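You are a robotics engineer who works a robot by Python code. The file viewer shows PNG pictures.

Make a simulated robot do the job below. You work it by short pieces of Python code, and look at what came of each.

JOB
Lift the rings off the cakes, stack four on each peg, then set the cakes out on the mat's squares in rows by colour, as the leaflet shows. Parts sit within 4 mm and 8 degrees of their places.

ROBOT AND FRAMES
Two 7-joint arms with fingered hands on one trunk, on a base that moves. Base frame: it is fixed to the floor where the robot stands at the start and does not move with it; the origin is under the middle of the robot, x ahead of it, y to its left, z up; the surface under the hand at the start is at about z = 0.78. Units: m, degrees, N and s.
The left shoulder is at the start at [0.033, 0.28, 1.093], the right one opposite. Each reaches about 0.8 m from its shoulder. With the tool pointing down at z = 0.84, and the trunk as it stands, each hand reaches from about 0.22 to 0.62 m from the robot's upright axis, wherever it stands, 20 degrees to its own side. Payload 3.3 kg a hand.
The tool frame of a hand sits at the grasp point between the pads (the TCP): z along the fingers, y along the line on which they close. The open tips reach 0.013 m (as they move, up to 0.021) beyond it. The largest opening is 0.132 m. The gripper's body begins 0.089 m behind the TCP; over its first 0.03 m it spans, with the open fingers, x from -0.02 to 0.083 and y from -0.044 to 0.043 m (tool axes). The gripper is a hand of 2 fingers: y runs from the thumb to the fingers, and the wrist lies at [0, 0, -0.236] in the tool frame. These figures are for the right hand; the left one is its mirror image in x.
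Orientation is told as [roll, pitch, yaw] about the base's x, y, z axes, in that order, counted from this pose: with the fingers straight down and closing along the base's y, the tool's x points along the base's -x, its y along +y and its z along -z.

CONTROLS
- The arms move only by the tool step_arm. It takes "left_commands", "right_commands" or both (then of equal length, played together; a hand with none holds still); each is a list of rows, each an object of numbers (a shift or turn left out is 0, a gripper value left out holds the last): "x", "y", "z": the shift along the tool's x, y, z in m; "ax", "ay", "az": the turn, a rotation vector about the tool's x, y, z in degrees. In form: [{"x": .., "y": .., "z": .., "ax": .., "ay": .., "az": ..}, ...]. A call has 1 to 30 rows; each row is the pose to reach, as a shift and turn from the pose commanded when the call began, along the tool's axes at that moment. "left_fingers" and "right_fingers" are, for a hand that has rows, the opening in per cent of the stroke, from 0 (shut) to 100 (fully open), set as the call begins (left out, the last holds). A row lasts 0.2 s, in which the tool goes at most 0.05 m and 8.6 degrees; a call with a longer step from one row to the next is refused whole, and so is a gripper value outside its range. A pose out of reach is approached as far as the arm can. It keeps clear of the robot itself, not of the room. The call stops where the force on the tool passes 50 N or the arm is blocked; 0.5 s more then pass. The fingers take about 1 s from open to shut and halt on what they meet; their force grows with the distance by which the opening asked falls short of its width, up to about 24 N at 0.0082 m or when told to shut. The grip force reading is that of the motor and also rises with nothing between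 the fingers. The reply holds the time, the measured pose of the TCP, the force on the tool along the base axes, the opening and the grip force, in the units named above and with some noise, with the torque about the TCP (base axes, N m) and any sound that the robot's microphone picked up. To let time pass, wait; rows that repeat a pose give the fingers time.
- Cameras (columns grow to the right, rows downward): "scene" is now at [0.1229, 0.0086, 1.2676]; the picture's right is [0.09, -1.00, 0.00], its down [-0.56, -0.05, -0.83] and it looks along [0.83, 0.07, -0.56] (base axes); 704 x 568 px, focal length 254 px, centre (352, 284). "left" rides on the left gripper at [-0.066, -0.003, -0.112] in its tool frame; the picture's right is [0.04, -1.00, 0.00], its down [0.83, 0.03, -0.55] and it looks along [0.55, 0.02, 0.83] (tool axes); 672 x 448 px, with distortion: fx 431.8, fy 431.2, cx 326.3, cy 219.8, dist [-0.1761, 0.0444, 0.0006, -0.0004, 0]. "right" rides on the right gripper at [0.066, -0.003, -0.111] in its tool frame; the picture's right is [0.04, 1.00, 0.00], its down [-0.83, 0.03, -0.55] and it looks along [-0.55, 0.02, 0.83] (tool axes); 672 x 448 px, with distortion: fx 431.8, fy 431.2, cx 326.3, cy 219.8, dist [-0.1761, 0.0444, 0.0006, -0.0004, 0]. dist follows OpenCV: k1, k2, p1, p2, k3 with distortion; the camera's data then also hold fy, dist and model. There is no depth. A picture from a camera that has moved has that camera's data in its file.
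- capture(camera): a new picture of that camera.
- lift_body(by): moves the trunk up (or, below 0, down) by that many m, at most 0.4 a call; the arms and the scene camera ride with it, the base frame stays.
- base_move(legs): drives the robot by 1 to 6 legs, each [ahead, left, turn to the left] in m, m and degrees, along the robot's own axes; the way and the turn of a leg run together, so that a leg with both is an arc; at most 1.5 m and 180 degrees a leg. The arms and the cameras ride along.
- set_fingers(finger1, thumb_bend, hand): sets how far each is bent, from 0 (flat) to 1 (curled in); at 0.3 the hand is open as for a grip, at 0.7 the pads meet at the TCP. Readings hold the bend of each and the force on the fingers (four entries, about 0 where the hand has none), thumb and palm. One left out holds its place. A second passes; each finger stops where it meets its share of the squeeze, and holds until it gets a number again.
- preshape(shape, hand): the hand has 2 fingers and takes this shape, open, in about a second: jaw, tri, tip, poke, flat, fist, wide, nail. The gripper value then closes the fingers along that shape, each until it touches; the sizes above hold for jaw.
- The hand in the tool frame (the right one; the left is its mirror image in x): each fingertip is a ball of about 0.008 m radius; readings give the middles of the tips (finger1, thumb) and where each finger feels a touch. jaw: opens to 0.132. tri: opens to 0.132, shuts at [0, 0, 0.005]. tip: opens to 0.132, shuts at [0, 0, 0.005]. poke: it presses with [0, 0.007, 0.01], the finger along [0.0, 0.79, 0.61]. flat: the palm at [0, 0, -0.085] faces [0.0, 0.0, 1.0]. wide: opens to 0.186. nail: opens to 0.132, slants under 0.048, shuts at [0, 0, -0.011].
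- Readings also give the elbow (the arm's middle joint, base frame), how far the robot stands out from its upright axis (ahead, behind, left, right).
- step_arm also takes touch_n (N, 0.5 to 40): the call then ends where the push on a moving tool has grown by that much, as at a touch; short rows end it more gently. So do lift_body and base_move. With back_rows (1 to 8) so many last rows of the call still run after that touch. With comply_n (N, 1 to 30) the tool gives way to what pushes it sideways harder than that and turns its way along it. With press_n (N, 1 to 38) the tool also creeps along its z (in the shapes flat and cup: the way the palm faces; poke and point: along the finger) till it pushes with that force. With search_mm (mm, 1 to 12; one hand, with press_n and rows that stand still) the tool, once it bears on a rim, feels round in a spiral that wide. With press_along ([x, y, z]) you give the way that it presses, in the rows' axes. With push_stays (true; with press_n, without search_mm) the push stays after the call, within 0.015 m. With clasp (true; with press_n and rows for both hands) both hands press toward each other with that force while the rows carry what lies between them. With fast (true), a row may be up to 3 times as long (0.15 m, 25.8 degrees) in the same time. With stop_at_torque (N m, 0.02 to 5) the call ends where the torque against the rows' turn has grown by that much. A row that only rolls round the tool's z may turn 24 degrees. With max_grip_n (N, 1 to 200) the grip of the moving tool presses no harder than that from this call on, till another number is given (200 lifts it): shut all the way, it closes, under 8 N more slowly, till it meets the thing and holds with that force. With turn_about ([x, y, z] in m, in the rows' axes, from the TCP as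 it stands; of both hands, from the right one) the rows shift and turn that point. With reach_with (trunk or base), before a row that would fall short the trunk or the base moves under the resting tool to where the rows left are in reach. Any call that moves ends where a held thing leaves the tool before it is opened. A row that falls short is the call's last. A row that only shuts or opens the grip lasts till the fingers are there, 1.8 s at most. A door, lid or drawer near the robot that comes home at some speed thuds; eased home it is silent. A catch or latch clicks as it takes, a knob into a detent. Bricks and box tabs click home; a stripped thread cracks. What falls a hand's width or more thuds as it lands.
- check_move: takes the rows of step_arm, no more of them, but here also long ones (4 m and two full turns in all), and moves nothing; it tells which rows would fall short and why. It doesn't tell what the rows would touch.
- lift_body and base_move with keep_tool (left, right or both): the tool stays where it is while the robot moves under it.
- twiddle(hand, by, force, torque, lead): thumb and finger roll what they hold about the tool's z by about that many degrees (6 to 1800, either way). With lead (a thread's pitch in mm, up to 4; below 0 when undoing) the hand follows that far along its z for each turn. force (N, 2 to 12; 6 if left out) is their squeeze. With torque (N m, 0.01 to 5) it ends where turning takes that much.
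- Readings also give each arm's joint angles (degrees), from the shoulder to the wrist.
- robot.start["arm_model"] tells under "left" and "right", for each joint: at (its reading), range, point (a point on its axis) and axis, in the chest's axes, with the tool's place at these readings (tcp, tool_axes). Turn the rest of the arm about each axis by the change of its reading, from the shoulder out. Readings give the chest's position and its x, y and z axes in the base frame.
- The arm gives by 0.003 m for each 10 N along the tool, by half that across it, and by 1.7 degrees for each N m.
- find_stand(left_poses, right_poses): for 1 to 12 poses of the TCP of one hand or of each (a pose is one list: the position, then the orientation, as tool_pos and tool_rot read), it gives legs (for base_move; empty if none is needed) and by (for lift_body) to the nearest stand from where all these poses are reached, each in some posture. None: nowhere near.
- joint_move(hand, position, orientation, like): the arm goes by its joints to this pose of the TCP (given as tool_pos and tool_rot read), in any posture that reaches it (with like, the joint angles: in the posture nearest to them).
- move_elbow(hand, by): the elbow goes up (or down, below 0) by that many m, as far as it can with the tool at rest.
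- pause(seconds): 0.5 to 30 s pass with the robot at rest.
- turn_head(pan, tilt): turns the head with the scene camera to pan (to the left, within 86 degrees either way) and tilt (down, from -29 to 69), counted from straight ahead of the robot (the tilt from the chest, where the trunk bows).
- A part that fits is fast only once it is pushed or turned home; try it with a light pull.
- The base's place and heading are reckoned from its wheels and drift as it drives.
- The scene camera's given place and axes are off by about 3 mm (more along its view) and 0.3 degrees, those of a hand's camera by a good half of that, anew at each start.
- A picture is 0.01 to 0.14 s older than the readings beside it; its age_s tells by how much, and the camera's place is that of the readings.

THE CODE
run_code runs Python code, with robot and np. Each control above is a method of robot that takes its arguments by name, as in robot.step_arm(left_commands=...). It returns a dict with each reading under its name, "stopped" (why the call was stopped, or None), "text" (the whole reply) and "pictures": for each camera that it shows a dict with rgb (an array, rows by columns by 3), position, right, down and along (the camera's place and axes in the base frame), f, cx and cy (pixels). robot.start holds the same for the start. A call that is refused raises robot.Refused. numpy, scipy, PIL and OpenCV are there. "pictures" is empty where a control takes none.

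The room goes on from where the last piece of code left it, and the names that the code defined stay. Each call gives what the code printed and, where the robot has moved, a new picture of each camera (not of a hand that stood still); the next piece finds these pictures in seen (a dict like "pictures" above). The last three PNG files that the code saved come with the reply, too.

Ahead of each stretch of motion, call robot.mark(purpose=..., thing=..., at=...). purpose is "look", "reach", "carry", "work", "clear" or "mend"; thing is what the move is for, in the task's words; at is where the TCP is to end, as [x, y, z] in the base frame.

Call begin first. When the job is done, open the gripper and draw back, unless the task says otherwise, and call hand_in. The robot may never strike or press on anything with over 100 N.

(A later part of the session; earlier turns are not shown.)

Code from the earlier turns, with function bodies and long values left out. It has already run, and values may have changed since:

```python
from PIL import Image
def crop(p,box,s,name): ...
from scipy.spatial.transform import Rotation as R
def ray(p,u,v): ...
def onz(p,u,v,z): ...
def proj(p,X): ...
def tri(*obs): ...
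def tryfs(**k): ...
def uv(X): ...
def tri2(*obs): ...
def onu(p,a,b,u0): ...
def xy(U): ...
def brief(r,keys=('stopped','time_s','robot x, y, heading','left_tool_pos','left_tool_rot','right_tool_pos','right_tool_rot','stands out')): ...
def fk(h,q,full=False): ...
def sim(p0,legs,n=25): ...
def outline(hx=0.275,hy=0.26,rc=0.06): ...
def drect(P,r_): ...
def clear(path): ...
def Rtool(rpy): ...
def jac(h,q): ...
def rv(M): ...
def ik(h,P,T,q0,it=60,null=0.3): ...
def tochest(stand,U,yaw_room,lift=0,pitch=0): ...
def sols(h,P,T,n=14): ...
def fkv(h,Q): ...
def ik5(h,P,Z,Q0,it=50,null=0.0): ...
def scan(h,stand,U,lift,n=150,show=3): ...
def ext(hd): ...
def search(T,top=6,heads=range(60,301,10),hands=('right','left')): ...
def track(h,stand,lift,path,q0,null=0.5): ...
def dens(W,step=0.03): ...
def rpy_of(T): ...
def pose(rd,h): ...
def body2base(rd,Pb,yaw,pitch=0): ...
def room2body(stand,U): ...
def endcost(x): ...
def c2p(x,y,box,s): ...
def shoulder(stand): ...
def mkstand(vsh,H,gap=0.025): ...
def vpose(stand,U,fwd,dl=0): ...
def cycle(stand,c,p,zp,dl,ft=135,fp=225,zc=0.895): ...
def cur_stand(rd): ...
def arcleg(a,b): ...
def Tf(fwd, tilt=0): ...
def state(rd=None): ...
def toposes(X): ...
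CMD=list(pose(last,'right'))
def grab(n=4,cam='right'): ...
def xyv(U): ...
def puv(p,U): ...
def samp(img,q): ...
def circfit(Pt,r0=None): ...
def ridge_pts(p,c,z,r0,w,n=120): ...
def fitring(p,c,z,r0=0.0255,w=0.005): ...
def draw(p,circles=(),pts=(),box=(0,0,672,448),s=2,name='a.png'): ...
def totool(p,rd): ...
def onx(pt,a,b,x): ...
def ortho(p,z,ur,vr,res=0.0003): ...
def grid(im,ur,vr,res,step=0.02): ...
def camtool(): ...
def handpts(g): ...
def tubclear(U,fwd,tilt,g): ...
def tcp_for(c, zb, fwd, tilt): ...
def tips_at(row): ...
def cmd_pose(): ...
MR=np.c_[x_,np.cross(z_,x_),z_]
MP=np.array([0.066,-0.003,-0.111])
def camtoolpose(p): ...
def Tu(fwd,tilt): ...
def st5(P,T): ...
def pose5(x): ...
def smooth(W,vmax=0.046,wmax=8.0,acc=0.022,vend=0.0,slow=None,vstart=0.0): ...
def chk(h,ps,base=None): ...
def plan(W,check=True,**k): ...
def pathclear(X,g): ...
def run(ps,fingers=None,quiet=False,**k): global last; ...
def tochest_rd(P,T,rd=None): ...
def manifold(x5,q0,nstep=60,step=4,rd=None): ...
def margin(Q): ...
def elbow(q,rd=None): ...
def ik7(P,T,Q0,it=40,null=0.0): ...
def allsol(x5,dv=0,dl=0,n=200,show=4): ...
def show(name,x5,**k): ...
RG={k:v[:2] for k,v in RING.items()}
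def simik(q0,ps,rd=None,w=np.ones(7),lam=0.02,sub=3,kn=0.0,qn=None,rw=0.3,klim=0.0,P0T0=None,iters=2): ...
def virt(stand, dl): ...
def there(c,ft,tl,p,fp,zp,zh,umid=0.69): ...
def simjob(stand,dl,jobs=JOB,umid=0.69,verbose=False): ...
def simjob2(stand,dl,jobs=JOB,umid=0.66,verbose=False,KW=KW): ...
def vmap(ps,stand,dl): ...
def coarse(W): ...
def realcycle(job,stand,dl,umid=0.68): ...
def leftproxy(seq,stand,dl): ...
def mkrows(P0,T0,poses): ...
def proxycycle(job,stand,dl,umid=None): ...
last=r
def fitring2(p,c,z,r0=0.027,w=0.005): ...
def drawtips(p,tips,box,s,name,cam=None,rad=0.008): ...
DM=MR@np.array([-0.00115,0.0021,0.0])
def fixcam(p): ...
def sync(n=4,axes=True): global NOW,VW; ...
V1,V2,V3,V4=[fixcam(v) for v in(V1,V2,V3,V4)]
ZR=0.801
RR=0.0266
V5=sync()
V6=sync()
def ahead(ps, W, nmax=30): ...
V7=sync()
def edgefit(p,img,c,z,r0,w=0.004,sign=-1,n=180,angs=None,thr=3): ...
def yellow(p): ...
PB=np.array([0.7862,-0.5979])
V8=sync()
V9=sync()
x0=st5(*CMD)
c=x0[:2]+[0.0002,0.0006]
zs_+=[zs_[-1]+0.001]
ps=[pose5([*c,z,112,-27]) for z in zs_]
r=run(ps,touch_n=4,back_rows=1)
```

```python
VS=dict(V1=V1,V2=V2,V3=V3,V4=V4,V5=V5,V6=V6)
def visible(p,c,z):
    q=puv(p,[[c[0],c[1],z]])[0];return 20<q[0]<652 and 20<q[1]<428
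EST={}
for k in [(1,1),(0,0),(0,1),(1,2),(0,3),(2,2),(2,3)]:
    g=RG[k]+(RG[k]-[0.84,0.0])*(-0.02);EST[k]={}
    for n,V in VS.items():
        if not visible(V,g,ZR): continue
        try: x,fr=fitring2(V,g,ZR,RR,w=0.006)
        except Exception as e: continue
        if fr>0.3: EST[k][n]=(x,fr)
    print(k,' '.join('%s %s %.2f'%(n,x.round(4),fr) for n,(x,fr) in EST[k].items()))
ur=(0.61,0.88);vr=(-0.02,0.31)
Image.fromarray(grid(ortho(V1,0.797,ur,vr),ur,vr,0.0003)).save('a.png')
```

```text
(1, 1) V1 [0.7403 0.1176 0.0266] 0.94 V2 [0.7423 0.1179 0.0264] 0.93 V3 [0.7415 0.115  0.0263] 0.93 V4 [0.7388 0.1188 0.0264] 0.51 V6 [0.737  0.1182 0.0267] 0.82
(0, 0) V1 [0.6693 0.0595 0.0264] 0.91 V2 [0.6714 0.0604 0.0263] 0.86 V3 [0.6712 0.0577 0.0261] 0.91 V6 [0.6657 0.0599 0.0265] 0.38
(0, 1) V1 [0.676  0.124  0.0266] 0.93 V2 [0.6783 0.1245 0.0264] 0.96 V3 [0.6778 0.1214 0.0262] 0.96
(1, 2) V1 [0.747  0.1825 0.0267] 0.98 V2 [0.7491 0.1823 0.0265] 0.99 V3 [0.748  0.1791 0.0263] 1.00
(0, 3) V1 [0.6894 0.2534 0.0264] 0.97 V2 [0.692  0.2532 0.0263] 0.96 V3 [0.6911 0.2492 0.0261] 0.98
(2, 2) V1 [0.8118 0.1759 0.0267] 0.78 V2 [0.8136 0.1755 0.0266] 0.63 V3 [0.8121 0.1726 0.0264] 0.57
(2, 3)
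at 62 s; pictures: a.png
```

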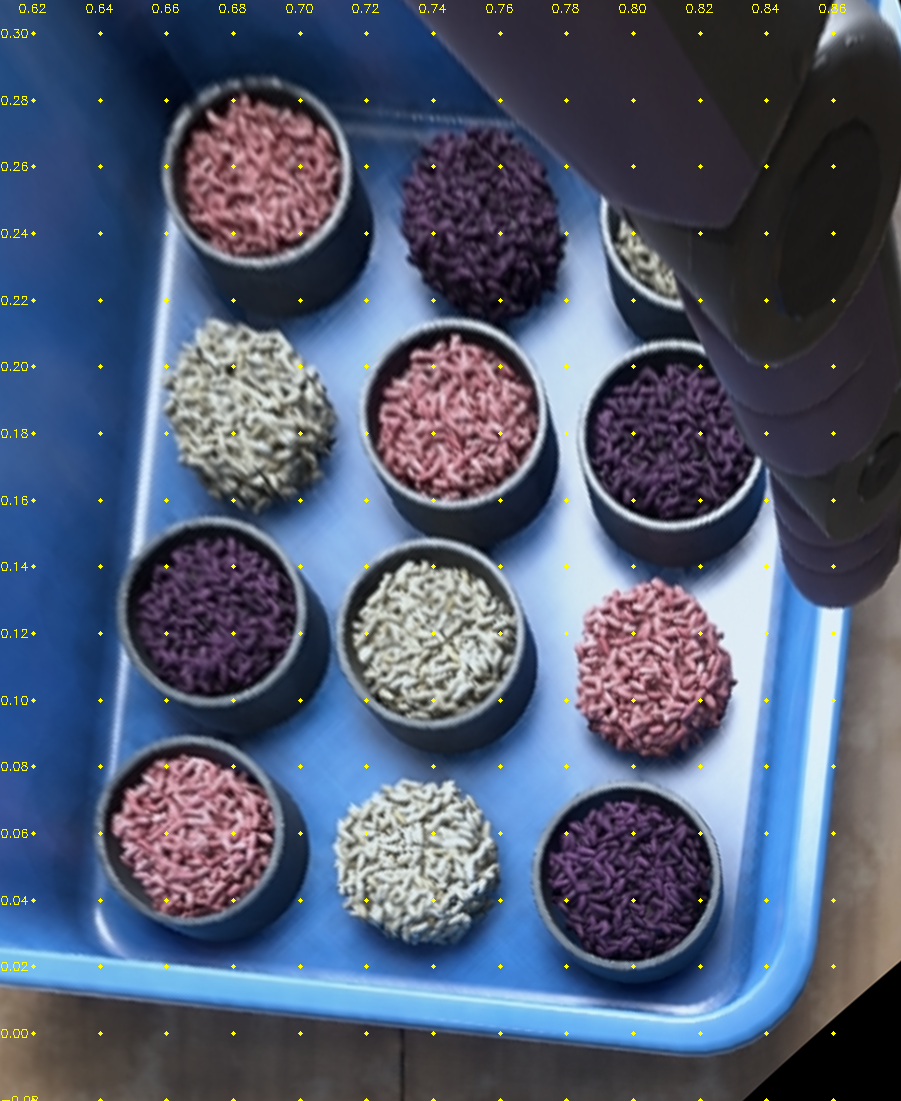

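```python
RG.update({k:np.array(v) for k,v in {(2,0):(0.7975,0.047),(1,1):(0.740,0.1176),(0,0):(0.669,0.0595),(0,1):(0.676,0.124),(1,2):(0.747,0.182),(0,3):(0.690,0.2525),(2,2):(0.812,0.1755),(2,3):(0.818,0.2405),(1,0):(0.7345,0.053),(2,1):(0.806,0.111),(0,2):(0.683,0.189),(1,3):(0.754,0.246)}.items()})
TUBC=np.array([0.7435,0.1495]);ZF=0.7835
RINGED={(1,1),(0,0),(0,1),(1,2),(0,3),(2,2),(2,3)};INTUB=set(RG)
def nbclear(x5,g,skip):
    P,T=pose5(x5);H=handpts(g);Xh=H[:,:3]@Tu(x5[3],x5[4]).T+uv(P);m=1
    for k in INTUB:
        if k==skip: continue
        rr,zt=(0.0277,0.801) if k in RINGED else (0.0245,0.798)
        a=np.hypot(*(Xh[:,:2]-RG[k]).T)-rr;b=Xh[:,2]-zt
        m=min(m,(np.where((a<0)&(b<0),np.maximum(a,b),np.hypot(np.maximum(a,0),np.maximum(b,0)))-H[:,3]).min())
    return m
def gclear(k,f,tl,g,z=0.793):
    x5=[*RG[k],z,f,tl];a,b=tubclear(uv(pose5(x5)[0]),f,tl,g);return round(a*1000,1),round(b*1000,1),round(nbclear(x5,g,k)*1000,1)
for k,f0,tls in (((2,2),219,(-15,-20,-27)),((2,3),219,(-20,-27,-32)),((0,0),219,(20,27)),((0,3),129,(20,27)),((0,1),129,(15,24)),((0,1),219,(15,24))):
    for tl in tls: print(k,tl,[(f0+d,*gclear(k,f0+d,tl,0.064)) for d in(-10,0,10)])
```

```text
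(2, 2) -15 [(209, np.float64(4.6), np.float64(9.0), np.float64(3.0)), (219, np.float64(-2.8), np.float64(1.7), np.float64(6.1)), (229, np.float64(-8.8), np.float64(-4.8), np.float64(-0.3))]
(2, 2) -20 [(209, np.float64(5.9), np.float64(9.0), np.float64(1.9)), (219, np.float64(-1.6), np.float64(2.8), np.float64(5.2)), (229, np.float64(-7.8), np.float64(-4.0), np.float64(-1.3))]
(2, 2) -27 [(209, np.float64(7.8), np.float64(9.0), np.float64(0.3)), (219, np.float64(0.0), np.float64(3.6), np.float64(3.1)), (229, np.float64(-6.5), np.float64(-2.9), np.float64(-2.8))]
(2, 3) -20 [(209, np.float64(-6.0), np.float64(-2.2), np.float64(-2.1)), (219, np.float64(-1.3), np.float64(3.2), np.float64(4.3)), (229, np.float64(-7.4), np.float64(-3.6), np.float64(1.9))]
(2, 3) -27 [(209, np.float64(-4.7), np.float64(-1.1), np.float64(-3.5)), (219, np.float64(0.4), np.float64(4.0), np.float64(2.4)), (229, np.float64(-6.1), np.float64(-2.5), np.float64(0.3))]
(2, 3) -32 [(209, np.float64(-3.7), np.float64(-0.4), np.float64(-4.5)), (219, np.float64(1.6), np.float64(4.0), np.float64(1.3)), (229, np.float64(-5.1), np.float64(-1.8), np.float64(-1.0))]
(0, 0) 20 [(209, np.float64(-5.0), np.float64(-1.2), np.float64(-1.7)), (219, np.float64(-1.4), np.float64(3.1), np.float64(4.8)), (229, np.float64(-7.5), np.float64(-3.7), np.float64(2.0))]
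(0, 0) 27 [(209, np.float64(-3.7), np.float64(-0.1), np.float64(-3.1)), (219, np.float64(0.3), np.float64(3.9), np.float64(2.7)), (229, np.float64(-6.2), np.float64(-2.6), np.float64(0.3))]
(0, 3) 20 [(119, np.float64(-5.9), np.float64(-2.1), np.float64(1.9)), (129, np.float64(0.2), np.float64(4.5), np.float64(7.6)), (139, np.float64(-5.0), np.float64(-1.2), np.float64(1.7))]
(0, 3) 27 [(119, np.float64(-4.6), np.float64(-1.0), np.float64(0.3)), (129, np.float64(1.8), np.float64(5.5), np.float64(6.2)), (139, np.float64(-3.6), np.float64(-0.1), np.float64(0.3))]
(0, 1) 15 [(119, np.float64(-8.3), np.float64(-4.4), np.float64(-1.3)), (129, np.float64(-2.4), np.float64(2.1), np.float64(4.9)), (139, np.float64(4.9), np.float64(9.5), np.float64(-0.9))]
(0, 1) 24 [(119, np.float64(-6.5), np.float64(-2.9), np.float64(-3.2)), (129, np.float64(-0.3), np.float64(4.0), np.float64(3.0)), (139, np.float64(7.3), np.float64(9.5), np.float64(-2.8))]
(0, 1) 15 [(209, np.float64(5.5), np.float64(9.9), np.float64(3.1)), (219, np.float64(-1.9), np.float64(2.6), np.float64(5.4)), (229, np.float64(-7.9), np.float64(-3.9), np.float64(-0.9))]
(0, 1) 24 [(209, np.float64(8.0), np.float64(9.9), np.float64(1.0)), (219, np.float64(0.3), np.float64(4.5), np.float64(3.3)), (229, np.float64(-6.1), np.float64(-2.4), np.float64(-2.8))]
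at 62 s; pictures: none, as the robot has not moved
```

```python
def cmd_pose():
    tips=np.array(last['right_fingertips']);A=[];Y=[]
    for d in ([0,0,0],[1.2,0.0003,0.0007],[0.0004,1.2,0.0002],[0.0002,0.0006,-0.0004]):
        a=tips_at(dict(x=d[0],y=d[1],z=d[2]));A+=list(tips+d);Y+=list(a)
    A=np.array(A);Y=np.array(Y);U,_,Vt_=np.linalg.svd((Y-Y.mean(0)).T@(A-A.mean(0)));T=U@np.diag([1,1,np.linalg.det(U@Vt_)])@Vt_
    return Y.mean(0)-T@A.mean(0),T
Pq,Tq=cmd_pose();print('cmd',st5(Pq,Tq),'\nread',st5(*pose(last,'right')),'\ncam',NOW)
CMD[:]=[Pq,Tq]
def slowz(zlo,v0=0.008,k=0.7): return lambda X:v0+np.maximum(X[:,2]-zlo,0)*k
def slowboth(X):
    z0=np.where(X[:,1]>-0.1,0.812,0.80)
    return 0.010+np.maximum(X[:,2]-z0,0)*0.7
k=(2,2);f,tl=213,-20;x0=st5(*CMD)
W=[(x0[0],x0[1],0.85,112,-27),(x0[0]-0.006,x0[1]+0.04,0.878,114,-27),(0.775,-0.3,0.88,152,-24),(0.78,-0.02,0.874,198,-21),(RG[k][0]-0.006,RG[k][1]-0.035,0.864,f-1,tl),(*RG[k],0.84,f,tl),(*RG[k],0.812,f,tl)]
X,ps,bad,t=plan(W,slow=slowboth);print(len(ps),t,pathclear(X,0.063));print(X.round(3))
print(ahead(ps,[(*RG[k],0.793,f,tl),(*RG[k],0.86,f,tl),(0.78,-0.02,0.874,198,tl),(0.775,-0.3,0.88,152,tl),(*PB,0.89,112,tl),(*PB,0.82,112,tl)]))
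```

```text
cmd [  0.7855  -0.5986   0.8079 111.9933 -26.9932] 
read [  0.7853  -0.5977   0.8075 112.1    -27.1   ] 
cam [  0.7859  -0.5972   0.807  112.0333 -27.1508]
22 every row is in reach [0.0066 0.0107]
[[  0.786  -0.599   0.822 111.994 -26.996]
 [  0.785  -0.597   0.855 112.062 -27.   ]
 [  0.78   -0.561   0.878 113.841 -27.   ]
 [  0.778  -0.517   0.879 117.807 -26.83 ]
 [  0.777  -0.473   0.879 123.622 -26.389]
 [  0.776  -0.429   0.88  130.495 -25.802]
 [  0.775  -0.385   0.88  137.891 -25.153]
 [  0.775  -0.341   0.88  145.366 -24.516]
 [  0.775  -0.297   0.88  152.486 -23.965]
 [  0.775  -0.253   0.88  159.8   -23.461]
 [  0.776  -0.21    0.879 167.447 -22.959]
 [  0.776  -0.168   0.878 175.095 -22.471]
 [  0.777  -0.125   0.877 182.736 -21.989]
 [  0.778  -0.081   0.876 189.905 -21.534]
 [  0.779  -0.037   0.875 196.03  -21.134]
 [  0.782   0.007   0.873 200.975 -20.783]
 [  0.789   0.051   0.872 205.447 -20.433]
 [  0.797   0.094   0.869 209.229 -20.144]
 [  0.805   0.137   0.865 211.858 -20.001]
 [  0.811   0.172   0.848 212.915 -20.   ]
 [  0.812   0.176   0.824 213.    -20.   ]
 [  0.812   0.176   0.812 213.    -20.   ]]
([], 'every row is in reach')
at 62 s; pictures: scene
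```

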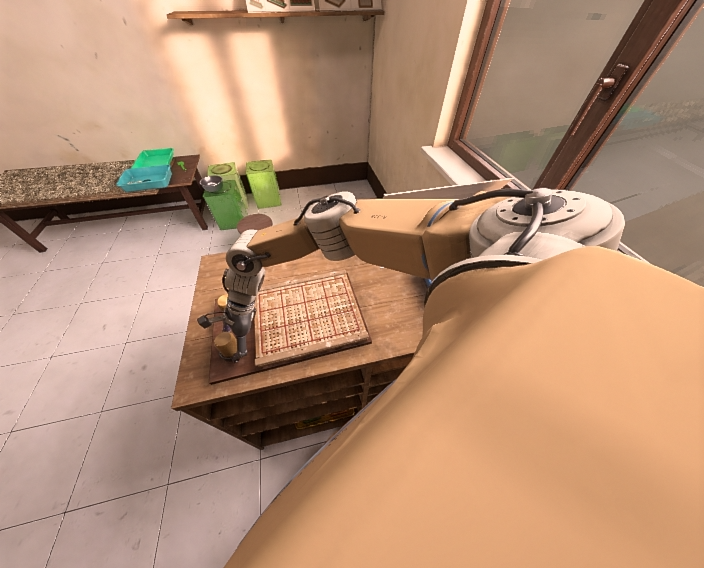

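```python
def slowboth(X):
    z0=np.where(X[:,1]>-0.1,0.815,0.80)
    return 0.009+np.maximum(X[:,2]-z0,0)*0.6
X,ps,bad,t=plan(W,slow=slowboth);assert not bad
robot.mark(purpose="clear",thing="first ring",at=list(pose5(W[1])[0]))
r=run([tuple(CMD)],fingers=48)
robot.mark(purpose="reach",thing="second ring",at=list(pose5([*RG[k],0.793,f,tl])[0]))
r=run(ps)
def look(n=4):
    # picture with the camera placed on the commanded pose
    global VW,NOW
    p=grab(n);NOW=st5(*camtoolpose(p));P,T=CMD
    q=dict(p);q['position']=P+T@(MP+DM);q['right'],q['down'],q['along']=(T@MR).T;q['fixed']=True;q['cam']=fixcam(p);VW=q
    print('cmd',st5(*CMD),'cam-cmd',((NOW-st5(*CMD))*[1000,1000,1000,1,1]).round(1));return q
V11=look()
for kk in RINGED:
    if visible(V11,RG[kk],ZR):
        x,fr=fitring2(V11,RG[kk],ZR,RR);print(kk,x,((x[:2]-RG[kk])*1000).round(1),round(fr,2))
```

```text
t 63.4 stop None at [  0.7852  -0.5976   0.8075 112.0544 -27.1001] err [-0.3  1.1 -0.3] F [-0.6, -0.1, 0.0] gap 0.0626 grip 0.0 
   tips [[-0.0002, 0.0394, 0.0051], [-0.0003, -0.0401, 0.0039]] ff [0.1, 0.1, 0.0, 0.0, 0.1, 0.0] q [66.5, 17.9, -93.9, 51.4, -45.6, 6.4, 140.6] chest z 1.2873
t 69.0 stop None at [  0.8116   0.1765   0.8132 212.8    -20.1   ] err [-0.4  1.   1.2] F [0.4, 0.2, -0.7] gap 0.0623 grip 0.1 
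   tips [[-0.0002, 0.0394, 0.0051], [-0.0003, -0.0401, 0.0039]] ff [0.0, 0.1, 0.1, 0.0, 0.0, 0.0] q [64.8, 90.5, -136.7, 65.4, -41.0, 21.9, -8.5] chest z 1.2875
cmd [  0.812    0.1755   0.812  213.     -20.    ] cam-cmd [-0.4  1.1 -0.1  0.  -0.2]
(2, 3) [0.816  0.2411 0.0267] [-2.   0.6] 0.68
(1, 2) [0.7445 0.1832 0.0266] [-2.5  1.2] 0.83
(2, 2) [0.8091 0.1765 0.0266] [-2.9  1. ] 1.0
(1, 1) [0.7378 0.1184 0.0266] [-2.2  0.8] 0.64
at 69 s; pictures: scene, right
```

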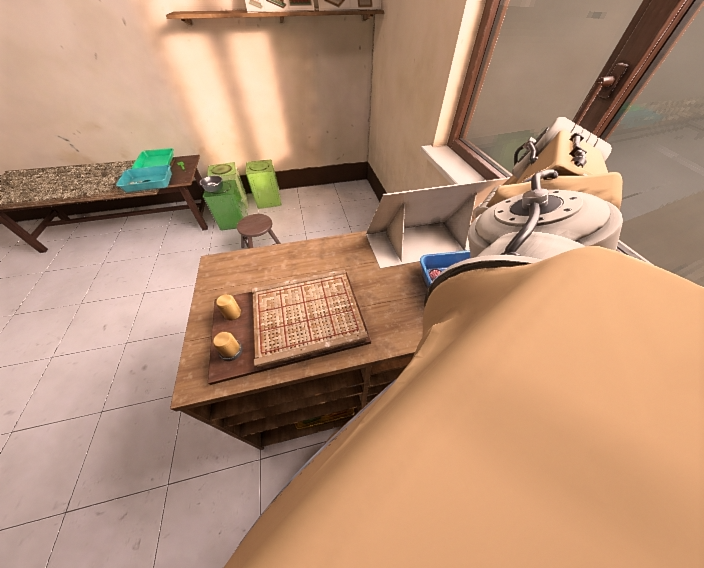

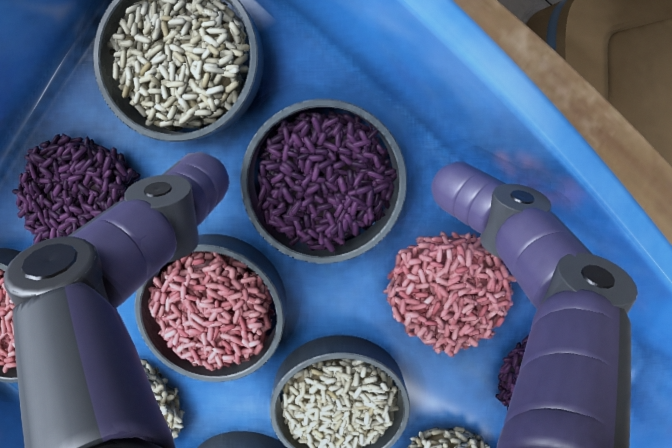

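```python
def update_rings(V,minfr=0.55):
    global TUBC
    ds={}
    for kk in RINGED:
        if visible(V,RG[kk],ZR):
            try:x,fr=fitring2(V,RG[kk],ZR,RR)
            except Exception: continue
            if fr>minfr and abs(x[2]-RR)<0.0006: ds[kk]=x[:2]-RG[kk]
    m=np.median(list(ds.values()),0)
    for kk in RG: RG[kk]=RG[kk]+ds.get(kk,m)
    TUBC=TUBC+m;print('shift',(m*1000).round(1),{a:(b*1000).round(1).tolist() for a,b in ds.items()})
update_rings(V11)
X,ps,bad,t=plan([(*RG[k],0.804,f,tl),(*RG[k],0.793,f,tl)],vmax=0.008);print(X.round(4),t,gclear(k,f,tl,0.0625));assert not bad
r=run(ps);V12=look();x,fr=fitring2(V12,RG[k],ZR,RR);print(x,fr,((x[:2]-st5(*CMD)[:2])*1000).round(1))
```

```text
shift [-2.3  0.9] {(2, 3): [-2.0, 0.6], (1, 2): [-2.5, 1.2], (2, 2): [-2.9, 1.0], (1, 1): [-2.2, 0.8]}
[[  0.8094   0.1764   0.8062 213.     -20.    ]
 [  0.8091   0.1765   0.7994 213.     -20.    ]
 [  0.8091   0.1765   0.793  213.     -20.    ]] every row is in reach (np.float64(3.6), np.float64(7.7), np.float64(2.8))
t 70.0 stop None at [  0.8096   0.1768   0.7929 212.7655 -20.2001] err [ 0.4  0.3 -0.1] F [0.3, 0.7, 1.5] gap 0.0624 grip 0.1 
   tips [[0.0001, 0.0396, 0.0049], [-0.0003, -0.0401, 0.0039]] ff [1.6, 0.0, 0.0, 0.0, 0.0, 0.0] q [58.0, 85.0, -140.0, 61.6, -30.8, 26.6, -1.2] chest z 1.2875
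cmd [  0.8091   0.1765   0.793  213.     -20.    ] cam-cmd [ 1.2  0.2 -1.3  0.  -0.3]
[0.8092 0.1774 0.0265] 1.0 [0.  0.8]
at 70 s; pictures: scene, right
```

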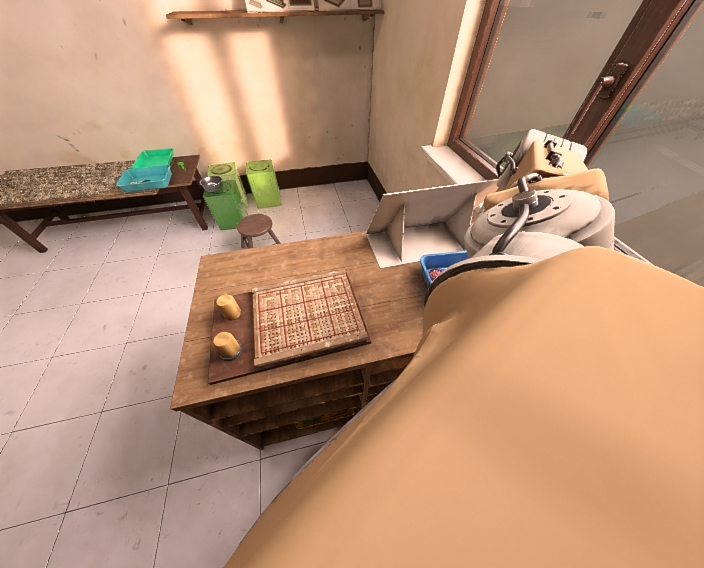

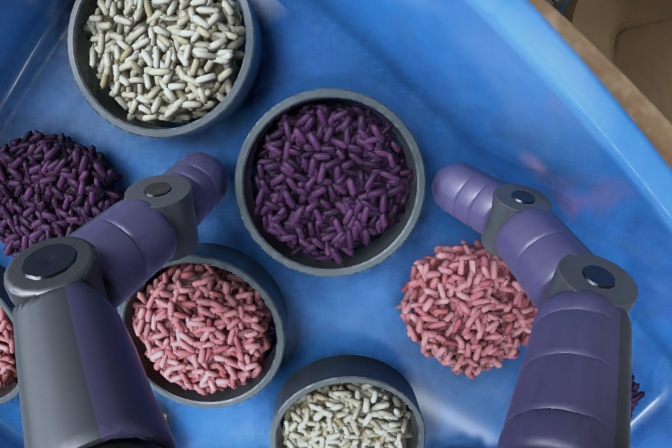

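```python
ZG=0.7945
def slowlift(X):
    tub=X[:,1]>-0.1
    return np.where(tub,0.005+np.maximum(X[:,2]-0.806,0)*0.9,1)
def carry_path(c,f,tl,p,fp,zh,umid,zc=0.872):
    g=lambda s:f+(fp-f)*s
    W=[(*c,0.835,f,tl)]
    if c[1]>0.09: W+=[(c[0]+(umid-c[0])*0.15,c[1]-0.035,zc-0.008,g(0.01),tl),(umid+(c[0]-umid)*0.2,-0.02,zc+0.002,g(0.16),tl)]
    else: W+=[(c[0]+(umid-c[0])*0.1,c[1]-0.02,zc-0.004,g(0.01),tl)]
    vm=0.5*(W[-1][1]+p[1])
    W+=[(0.5*(umid+p[0]) if abs(vm)>0.25 else umid,vm,0.5*(zc+zh)+0.003,g(0.58),tl),(p[0],p[1]+0.03,zh+0.003,g(0.98),tl),(*p,zh,fp,tl)]
    return W
PB=np.array([0.7858,-0.5988])
c=st5(*CMD)[:2]
X,ps,bad,t=plan(carry_path(c,f,tl,PB,112,0.886,0.78),slow=slowlift);print(len(ps),t,pathclear(X,0.054));print(X.round(3))
print(ahead(ps,[(*PB,0.82,112,tl),(*PB,0.88,112,tl),(0.775,-0.3,0.88,155,-24),(0.78,0,0.874,200,-27),(*RG[2,3],0.86,219,-27),(*RG[2,3],ZG,219,-27)]))
assert not bad
robot.mark(purpose="carry",thing="second ring",at=list(pose5([*PB,0.824,112,tl])[0]))
r=run([tuple(CMD)]+ps,fingers=0,max_grip_n=8);RINGED.discard(k);V13=look()
def pegfit(V,p):
    x,fr=edgefit(V,yellow(V),p,0.865,0.0226,0.003);return x,fr
def heldring(V):
    x0=st5(*CMD);return fitring2(V,x0[:2],x0[2]+0.801-ZG+0.0005,RR)
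print('peg',pegfit(V13,PB),'ring',heldring(V13))
```

```text
23 every row is in reach [0.0061 0.0107]
[[  0.809   0.177   0.798 213.    -20.   ]
 [  0.809   0.177   0.803 213.    -20.   ]
 [  0.809   0.177   0.808 213.    -20.   ]
 [  0.809   0.177   0.819 213.    -20.   ]
 [  0.809   0.172   0.845 212.898 -20.   ]
 [  0.804   0.135   0.865 211.696 -20.   ]
 [  0.797   0.09    0.869 208.494 -20.   ]
 [  0.791   0.044   0.872 204.018 -20.   ]
 [  0.787  -0.001   0.873 198.98  -20.   ]
 [  0.785  -0.047   0.875 193.701 -20.   ]
 [  0.785  -0.092   0.876 187.701 -20.   ]
 [  0.784  -0.138   0.878 181.094 -20.   ]
 [  0.783  -0.184   0.879 174.086 -20.   ]
 [  0.783  -0.229   0.88  166.882 -20.   ]
 [  0.783  -0.275   0.881 159.687 -20.   ]
 [  0.783  -0.321   0.882 152.654 -20.   ]
 [  0.783  -0.366   0.884 144.996 -20.   ]
 [  0.784  -0.411   0.885 137.046 -20.   ]
 [  0.785  -0.456   0.887 129.129 -20.   ]
 [  0.785  -0.502   0.888 121.891 -20.   ]
 [  0.786  -0.548   0.889 116.063 -20.   ]
 [  0.786  -0.584   0.888 112.891 -20.   ]
 [  0.786  -0.599   0.886 112.    -20.   ]]
([], 'every row is in reach')
t 76.5 stop None at [  0.7854  -0.5973   0.8861 112.0345 -20.2001] err [-0.4  1.5  0.1] F [-0.8, -0.3, -0.5] gap 0.0515 grip 7.9 
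   tips [[0.0005, 0.0343, 0.0049], [0.0005, -0.0334, 0.0041]] ff [7.0, 0.0, 0.0, 0.0, 7.0, 0.0] q [73.7, 17.8, -83.0, 59.1, -66.0, -3.6, 145.9] chest z 1.2881
cmd [  0.7858  -0.5988   0.886  112.     -20.    ] cam-cmd [ 0.4  2.2 -1.9  0.1 -0.1]
peg (array([ 0.7862, -0.6004,  0.0229]), np.float64(0.88)) ring (array([ 0.7851, -0.5987,  0.0265]), np.float64(0.95))
at 77 s; pictures: scene, right
```

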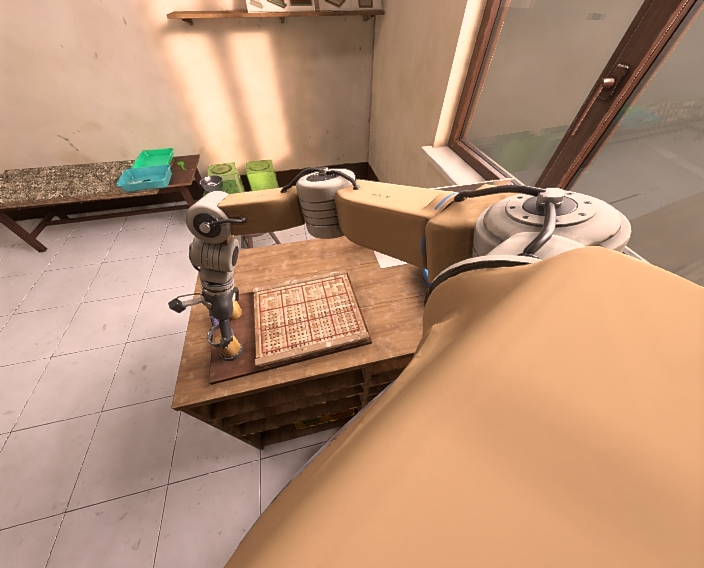

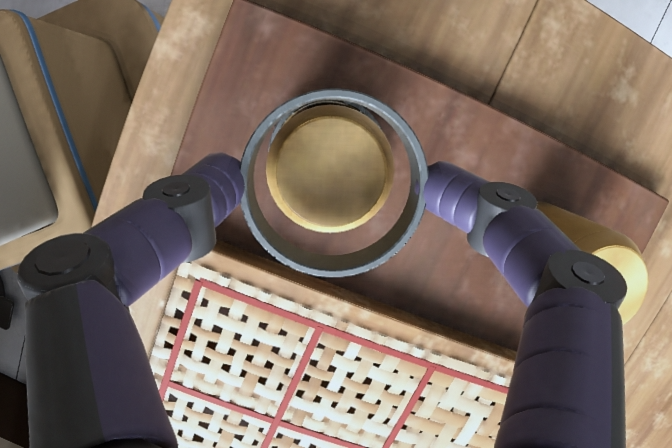

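```python
def down_peg(c,f,tl,z):
    x0=st5(*CMD)
    sl=lambda X:np.minimum(0.006+np.abs(X[:,2]-0.872)*0.35,0.004+(X[:,2]-z)*0.6)
    return plan([(*c,0.878,f,tl),(*c,z,f,tl)],slow=sl,vmax=0.02)
c=st5(*CMD)[:2]+[0.0009,-0.0011]
X,ps,bad,t=down_peg(c,112,tl,0.8228);print(X.round(4),t);assert not bad
r=run(ps);V14=look();print('peg',pegfit(V14,PB))
```

```text
[[  0.7867  -0.5999   0.8777 112.     -20.    ]
 [  0.7867  -0.5999   0.8709 112.     -20.    ]
 [  0.7867  -0.5999   0.8633 112.     -20.    ]
 [  0.7867  -0.5999   0.8525 112.     -20.    ]
 [  0.7867  -0.5999   0.8381 112.     -20.    ]
 [  0.7867  -0.5999   0.8282 112.     -20.    ]
 [  0.7867  -0.5999   0.8228 112.     -20.    ]] every row is in reach
t 78.5 stop None at [  0.787   -0.5987   0.8212 112.0347 -20.3001] err [ 0.2  1.2 -1.6] F [-0.4, 0.6, 0.5] gap 0.0515 grip 8.1 
   tips [[0.0005, 0.0343, 0.0049], [0.0005, -0.0334, 0.0041]] ff [7.0, 0.1, 0.1, 0.1, 7.0, 0.0] q [68.0, 12.5, -86.3, 45.9, -58.1, -1.2, 137.6] chest z 1.2881
cmd [  0.7867  -0.5999   0.8228 112.     -20.    ] cam-cmd [ 1.5  1.  -2.2  0.1 -0.1]
peg (array([ 0.7863, -0.6008,  0.0225]), np.float64(0.9))
at 78 s; pictures: scene, right
```

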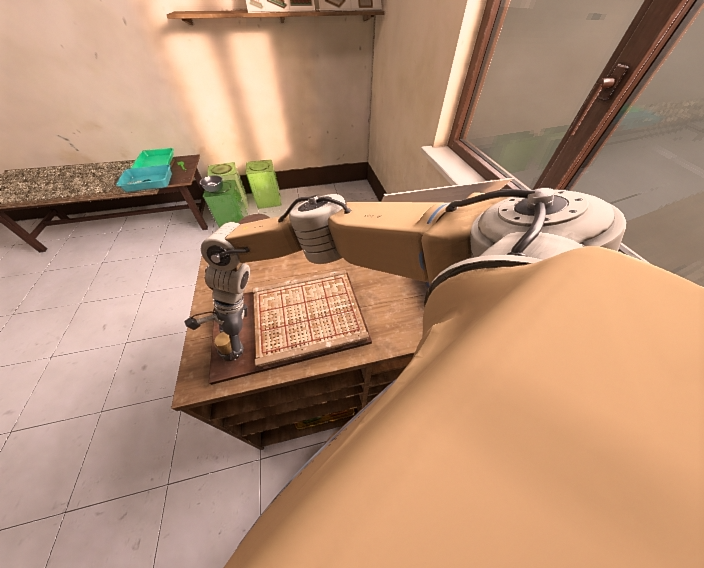

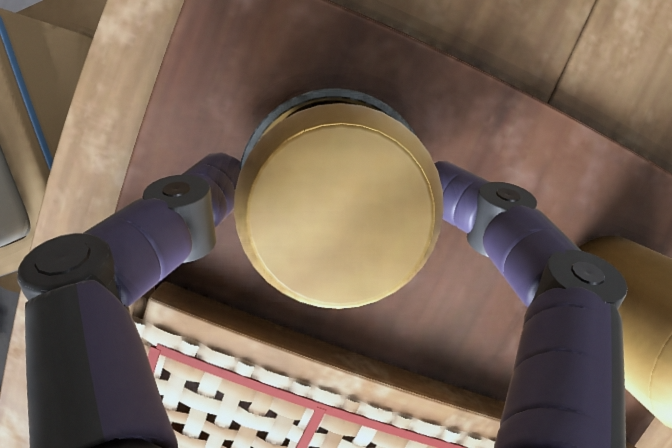

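```python
def back_path(k,f,tl,umid,zend=0.812,zc=0.874,zup=None,leave=True):
    x0=st5(*CMD);f0=x0[3]+360*round((200-x0[3])/360);t0_=x0[4];c=RG[k]
    g=lambda s:f0+(f-f0)*s;h=lambda s:t0_+(tl-t0_)*s
    peg=x0[1]<-0.55
    if peg: W=[(x0[0],x0[1],max(0.862,x0[2]+0.014),f0,t0_),(x0[0]+(umid-x0[0])*0.05,x0[1]+0.03,0.888,g(0.005),t0_)]
    else: W=[(x0[0],x0[1],x0[2]+0.018,f0,t0_),(x0[0]+(umid-x0[0])*0.1,x0[1]+0.035,0.870,g(0.03),h(0.02))]
    vm=0.5*(W[-1][1]+min(c[1]-0.02,-0.02))
    W+=[(0.5*(umid+x0[0]) if vm<-0.25 else umid,vm,0.88 if peg else zc,g(0.44),h(0.44))]
    if c[1]>0.09: W+=[(umid+(c[0]-umid)*0.2,-0.02,zc,g(0.84),h(0.84)),(c[0]+(umid-c[0])*0.15,c[1]-0.035,zc-0.01,g(0.99),tl)]
    else: W+=[(c[0]+(umid-c[0])*0.1,c[1]-0.025,zc-0.006,g(0.985),tl)]
    return W+[(*c,0.84,f,tl),(*c,zend,f,tl)]
def release(thing,pct):
    x0=st5(*CMD);robot.mark(purpose="clear",thing=thing,at=list(xy([x0[0],x0[1],0.88])))
    return run([tuple(CMD)],fingers=pct)
def goto_tub(k,f,tl,umid,thing,rel,pct,nxt,g,zend=0.812,**kw):
    X,ps,bad,t=plan(back_path(k,f,tl,umid,zend,**kw),slow=slowboth);pc=pathclear(X,g)
    ah=ahead(ps,[(*RG[k],ZG,f,tl)]+nxt);print(len(ps),t,pc,ah,gclear(k,f,tl,g,ZG))
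    assert not bad and not ah[0] and pc[1]>0.002
    release(rel,pct)
    robot.mark(purpose="reach",thing=thing,at=list(pose5([*RG[k],ZG,f,tl])[0]))
    return run(ps)
k=(2,3);f,tl=219,-27
nxt=carry_path(RG[k],f,tl,PB,112,0.886,0.79)[1:]+[(*PB,0.837,112,tl)]
r=goto_tub(k,f,tl,0.79,"third ring","second ring",47.5,nxt,0.062)
V15=look();update_rings(V15)
```

```text
24 every row is in reach [0.0042 0.008 ] ([], 'every row is in reach') (np.float64(0.8), np.float64(4.7), np.float64(7.5))
t 79.5 stop None at [  0.7867  -0.5992   0.8214 112.0347 -20.3001] err [-0.   0.7 -1.4] F [-0.1, 0.6, -0.7] gap 0.0617 grip 0.0 
   tips [[0.0002, 0.0394, 0.0051], [-0.0001, -0.0394, 0.0039]] ff [0.0, 0.0, 0.0, 0.1, 0.0, 0.0] q [68.0, 12.4, -86.4, 45.6, -58.0, -1.1, 137.5] chest z 1.2881
t 85.3 stop None at [  0.8148   0.2404   0.8114 218.9917 -27.3003] err [-1.2 -0.7 -0.7] F [-0.3, 0.7, 0.4] gap 0.0616 grip 0.1 
   tips [[0.0002, 0.0394, 0.0051], [-0.0001, -0.0394, 0.0039]] ff [0.0, 0.1, 0.1, 0.0, 0.1, 0.0] q [36.7, 79.7, -127.4, 45.3, -32.9, 35.7, -11.0] chest z 1.2881
cmd [  0.816    0.2411   0.812  219.     -27.    ] cam-cmd [-0.5 -1.2 -1.  -0.2 -0.2]
shift [-0.7  2.4] {(2, 3): [-0.7, 2.4]}
at 85 s; pictures: scene, right
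```

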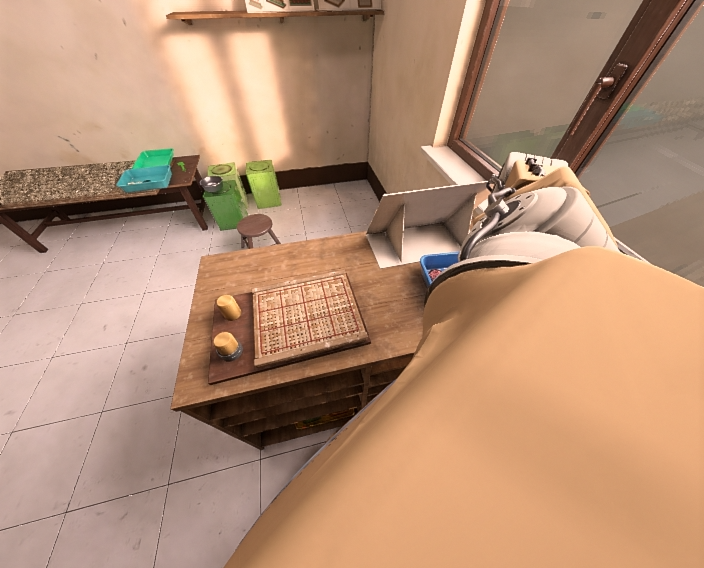

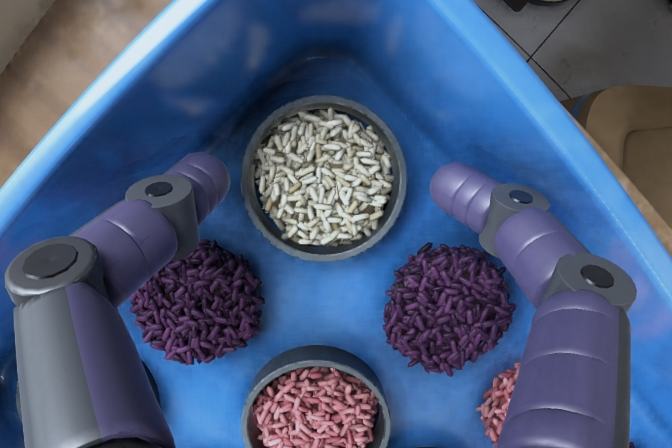

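```python
m=np.array([-0.0007,0.0024])
for kk in RG:
    if kk!=k: RG[kk]=RG[kk]-m*0.7
TUBC=TUBC-m*0.7
def lower(c,f,tl,z=None):
    z=z or ZG;x0=st5(*CMD)
    X,ps,bad,t=plan([(*c,min(0.805,x0[2]-0.004),f,tl),(*c,z,f,tl)],vmax=0.008);assert not bad,t
    return run(ps)
r=lower(RG[k]+[0,-0.0004],f,tl);V16=look();x,fr=fitring2(V16,RG[k],ZR,RR);d=(x[:2]-st5(*CMD)[:2])*1000;print(x,fr,d.round(1))
def carry_ring(k,f,tl,p,fp,umid,zrest,thing,nxt=[]):
    c=st5(*CMD)[:2]
    X,ps,bad,t=plan(carry_path(c,f,tl,p,fp,0.886,umid),slow=slowlift);ah=ahead(ps,[(*p,zrest,fp,tl)]+nxt);pc=pathclear(X,0.054);print(len(ps),t,pc,ah)
    assert not bad and not ah[0] and len(ps)<30
    robot.mark(purpose="carry",thing=thing,at=list(pose5([*p,zrest,fp,tl])[0]))
    r=run([tuple(CMD)]+ps,fingers=0,max_grip_n=8);RINGED.discard(k);V=look()
    a,b=pegfit(V,p),heldring(V);print('peg',a,'ring',b,'diff',((a[0]-b[0])[:2]*1000).round(1));return V,(a[0]-b[0])[:2]
assert np.abs(d).max()<2 and np.linalg.norm(r['right_contact_force'])<4
PB=np.array([0.7863,-0.6003])
V17,dd=carry_ring(k,f,tl,PB,112,0.79,0.838,"third ring")
```

```text
t 86.3 stop None at [  0.8155   0.2437   0.7946 218.8541 -27.3001] err [0.2 0.6 0. ] F [-1.1, 0.4, -0.1] gap 0.0616 grip 0.1 
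   tips [[0.0002, 0.0394, 0.0051], [-0.0001, -0.0394, 0.0039]] ff [0.0, 0.1, 0.0, 0.0, 0.0, 0.0] q [29.3, 75.1, -126.3, 39.4, -26.8, 39.7, -5.9] chest z 1.2881
cmd [  0.8152   0.2431   0.7945 219.     -27.    ] cam-cmd [ 2.1 -0.5  0.7 -0.1 -0.3]
[0.8142 0.2439 0.0263] 0.8583333333333333 [-1.   0.8]
25 every row is in reach [0.004  0.0082] ([], 'every row is in reach')
t 93.1 stop None at [  0.7853  -0.6017   0.8867 111.7546 -27.0001] err [-1.  -1.4  0.7] F [0.3, -0.3, -0.3] gap 0.0516 grip 7.7 
   tips [[-0.0005, 0.0344, 0.005], [0.0004, -0.0344, 0.0051]] ff [7.0, 0.0, 0.0, 0.0, 7.0, 0.0] q [73.9, 23.9, -88.1, 66.5, -55.9, 1.7, 148.5] chest z 1.2879
cmd [  0.7863  -0.6003   0.886  112.     -27.    ] cam-cmd [-0.1 -0.3 -0.3 -0.1 -0.2]
peg (array([ 0.7868, -0.5981,  0.0227]), np.float64(0.97)) ring (array([ 0.7855, -0.5987,  0.0262]), np.float64(0.8583333333333333)) diff [1.3 0.6]
at 93 s; pictures: scene, right
```

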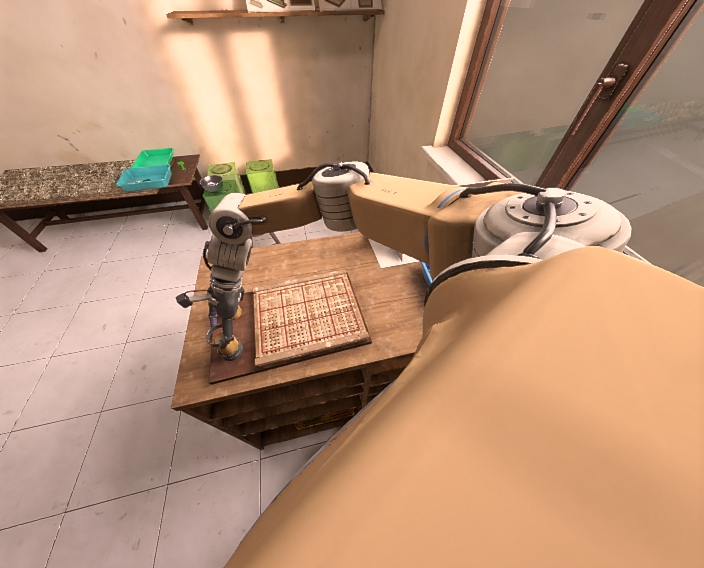

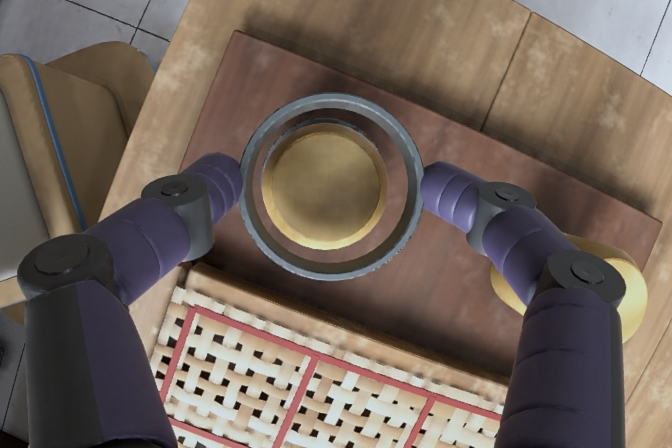

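```python
def look(n=4):
    # picture with the camera placed on the measured tool pose
    global VW,ACT
    p=grab(n);P,T=pose(last,'right');Pc,Tc=camtoolpose(p)
    T=(R.from_rotvec(0.5*rv(Tc@T.T))*R.from_matrix(T)).as_matrix();ACT=st5(P,T)
    q=dict(p);q['position']=P+T@(MP+DM);q['right'],q['down'],q['along']=(T@MR).T;q['fixed']=True;q['act']=ACT.copy();VW=q
    return q
def heldring(V):
    x0=V['act'];return fitring2(V,x0[:2],x0[2]+0.801-ZG+0.0005,RR)
def aim(target,V):
    # commanded place that brings the grasp point to target; about half of the present lag stays
    return np.array(target)-0.5*(V['act'][:2]-st5(*CMD)[:2])
V17=look();a,b=pegfit(V17,PB)[0],heldring(V17)[0];print(a,b)
PB=np.array([0.7862,-0.5992]);c=aim(PB-(b[:2]-V17['act'][:2]),V17);print(c)
X,ps,bad,t=down_peg(c,112,tl,0.839);assert not bad
r=run(ps);V18=look();print('peg',pegfit(V18,PB))
```

```text
[ 0.7859 -0.5996  0.0228] [ 0.7846 -0.6001  0.0262]
[ 0.7874 -0.6001]
t 94.8 stop None at [  0.7881  -0.6007   0.8389 111.9    -27.2   ] err [ 0.7 -0.6 -0.2] F [-0.4, 0.9, 0.2] gap 0.0518 grip 7.9 
   tips [[-0.0005, 0.0344, 0.005], [0.0004, -0.0344, 0.0051]] ff [7.2, 0.0, 0.0, 0.1, 7.3, 0.0] q [68.8, 20.8, -89.7, 58.8, -50.7, 2.6, 143.1] chest z 1.2879
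peg (array([ 0.7867, -0.5998,  0.0228]), np.float64(0.95))
at 95 s; pictures: scene, right
```

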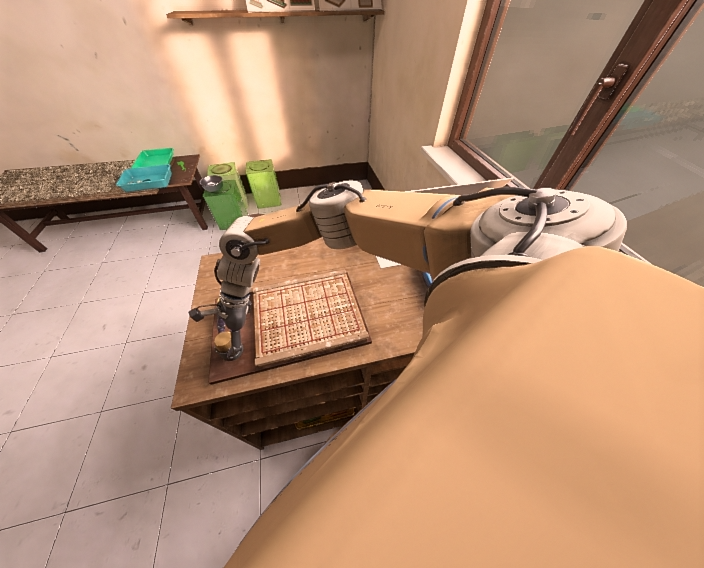

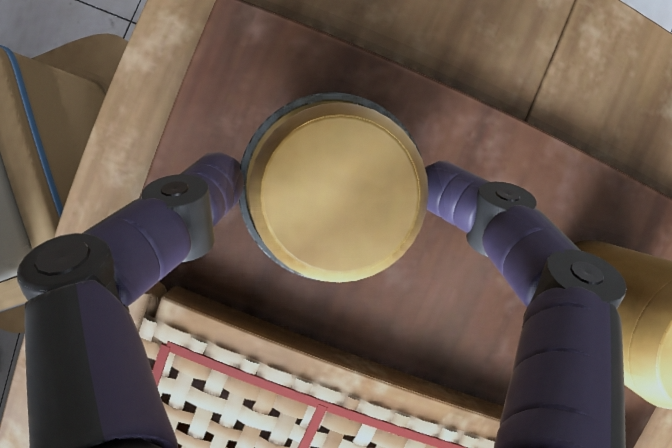

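```python
k=(1,1);f,tl=129,-10
nxt=carry_path(RG[k],f,tl,PB,115,0.886,0.76)[1:]+[(*PB,0.855,115,tl)]
r=goto_tub(k,f,tl,0.76,"fourth ring","third ring",47.5,nxt,0.062)
V19=look();update_rings(V19)
```

```text
21 every row is in reach [0.0179 0.0179] ([], 'every row is in reach') (np.float64(49.6), np.float64(53.7), np.float64(6.9))
t 95.8 stop None at [  0.7878  -0.6006   0.8389 111.7546 -27.0001] err [ 0.4 -0.5 -0.1] F [1.0, -0.8, 0.3] gap 0.062 grip 0.1 
   tips [[-0.0002, 0.0391, 0.0043], [-0.0002, -0.0395, 0.0041]] ff [0.0, 0.0, 0.1, 0.0, 0.0, 0.0] q [68.8, 20.8, -89.7, 58.9, -50.6, 2.5, 143.2] chest z 1.2879
t 101.2 stop None at [  0.7383   0.1198   0.8115 128.8175 -10.1   ] err [ 0.7  0.6 -0.5] F [-0.2, 0.2, -0.8] gap 0.062 grip 0.1 
   tips [[-0.0002, 0.0391, 0.0043], [-0.0002, -0.0395, 0.0041]] ff [0.0, 0.0, 0.0, 0.0, 0.0, 0.0] q [46.5, 89.7, -122.8, 56.6, -16.9, 42.1, 83.5] chest z 1.2861
shift [ 0.1 -1.2] {(0, 1): [-0.2, -0.9], (1, 2): [0.2, -1.3], (0, 0): [-0.0, -1.0], (1, 1): [0.3, -1.3]}
at 101 s; pictures: scene, right
```

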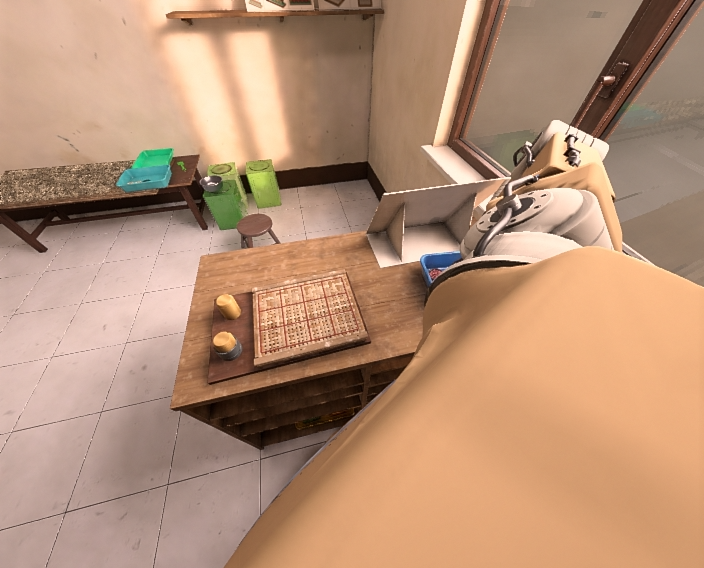

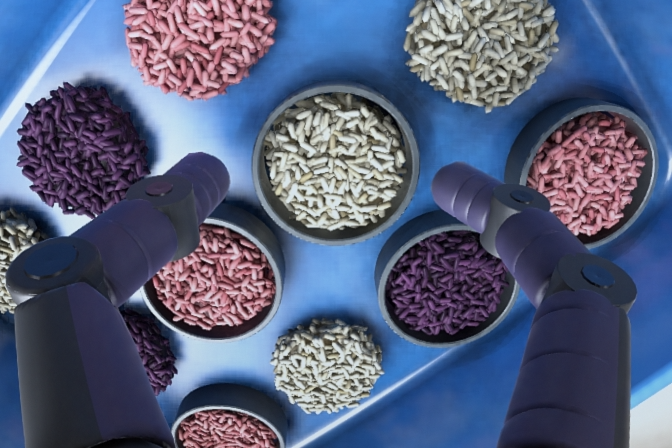

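```python
def take_ring(k,f,tl,V):
    r=lower(aim(RG[k],V),f,tl);V=look();x,fr=fitring2(V,RG[k],ZR,RR);d=(x[:2]-V['act'][:2])*1000;print('at grasp',x,round(fr,2),d.round(1))
    assert np.abs(d).max()<2.5 and np.linalg.norm(r['right_contact_force'])<5
    return V
V20=take_ring(k,f,tl,V19)
V21,dd=carry_ring(k,f,tl,PB,115,0.76,0.855,"fourth ring")
```

```text
t 102.3 stop None at [  0.7381   0.1168   0.793  128.7175 -10.1   ] err [ 0.6 -0.8 -1.5] F [0.2, -0.1, 0.2] gap 0.062 grip 0.0 
   tips [[-0.0002, 0.0391, 0.0043], [-0.0002, -0.0395, 0.0041]] ff [0.0, 0.0, 0.1, 0.2, 0.0, 0.0] q [41.1, 85.9, -124.3, 53.8, -7.5, 42.9, 90.8] chest z 1.2861
at grasp [0.7383 0.1177 0.0264] 0.92 [0.2 0.9]
22 every row is in reach [0.0181 0.0181] ([], 'every row is in reach')
t 106.1 stop stopped in row 14 (right hand): the held thing left the tool; the commanded pose is now the measured one at [  0.7664  -0.1713   0.88   123.8823 -10.2   ] err [-19.9 427.9  -6. ] F [0.2, 0.8, 0.6] gap 0.0218 grip 0.0 
   tips [[0.0006, 0.0178, 0.0046], [0.0003, -0.0203, 0.0044]] ff [0.1, 0.0, 0.0, 0.0, 0.1, 0.1] q [60.3, 89.2, -85.4, 113.3, -61.5, -1.4, 118.9] chest z 1.2856
   NOTE ['stopped in row 14 (right hand): the held thing left the tool; the commanded pose is now the measured one']
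numpy/_core/fromnumeric.py:3860: RuntimeWarning: Mean of empty slice.
  return _methods._mean(a, axis=axis, dtype=dtype,
numpy/_core/_methods.py:144: RuntimeWarning: invalid value encountered in scalar divide
  ret = ret.dtype.type(ret / rcount)
peg (array([ 0.7862, -0.5992,  0.025 ]), np.float64(nan)) ring (array([ 0.7674, -0.1709,  0.0271]), np.float64(0.06666666666666667)) diff [  18.8 -428.3]
at 106 s; pictures: scene, right
```

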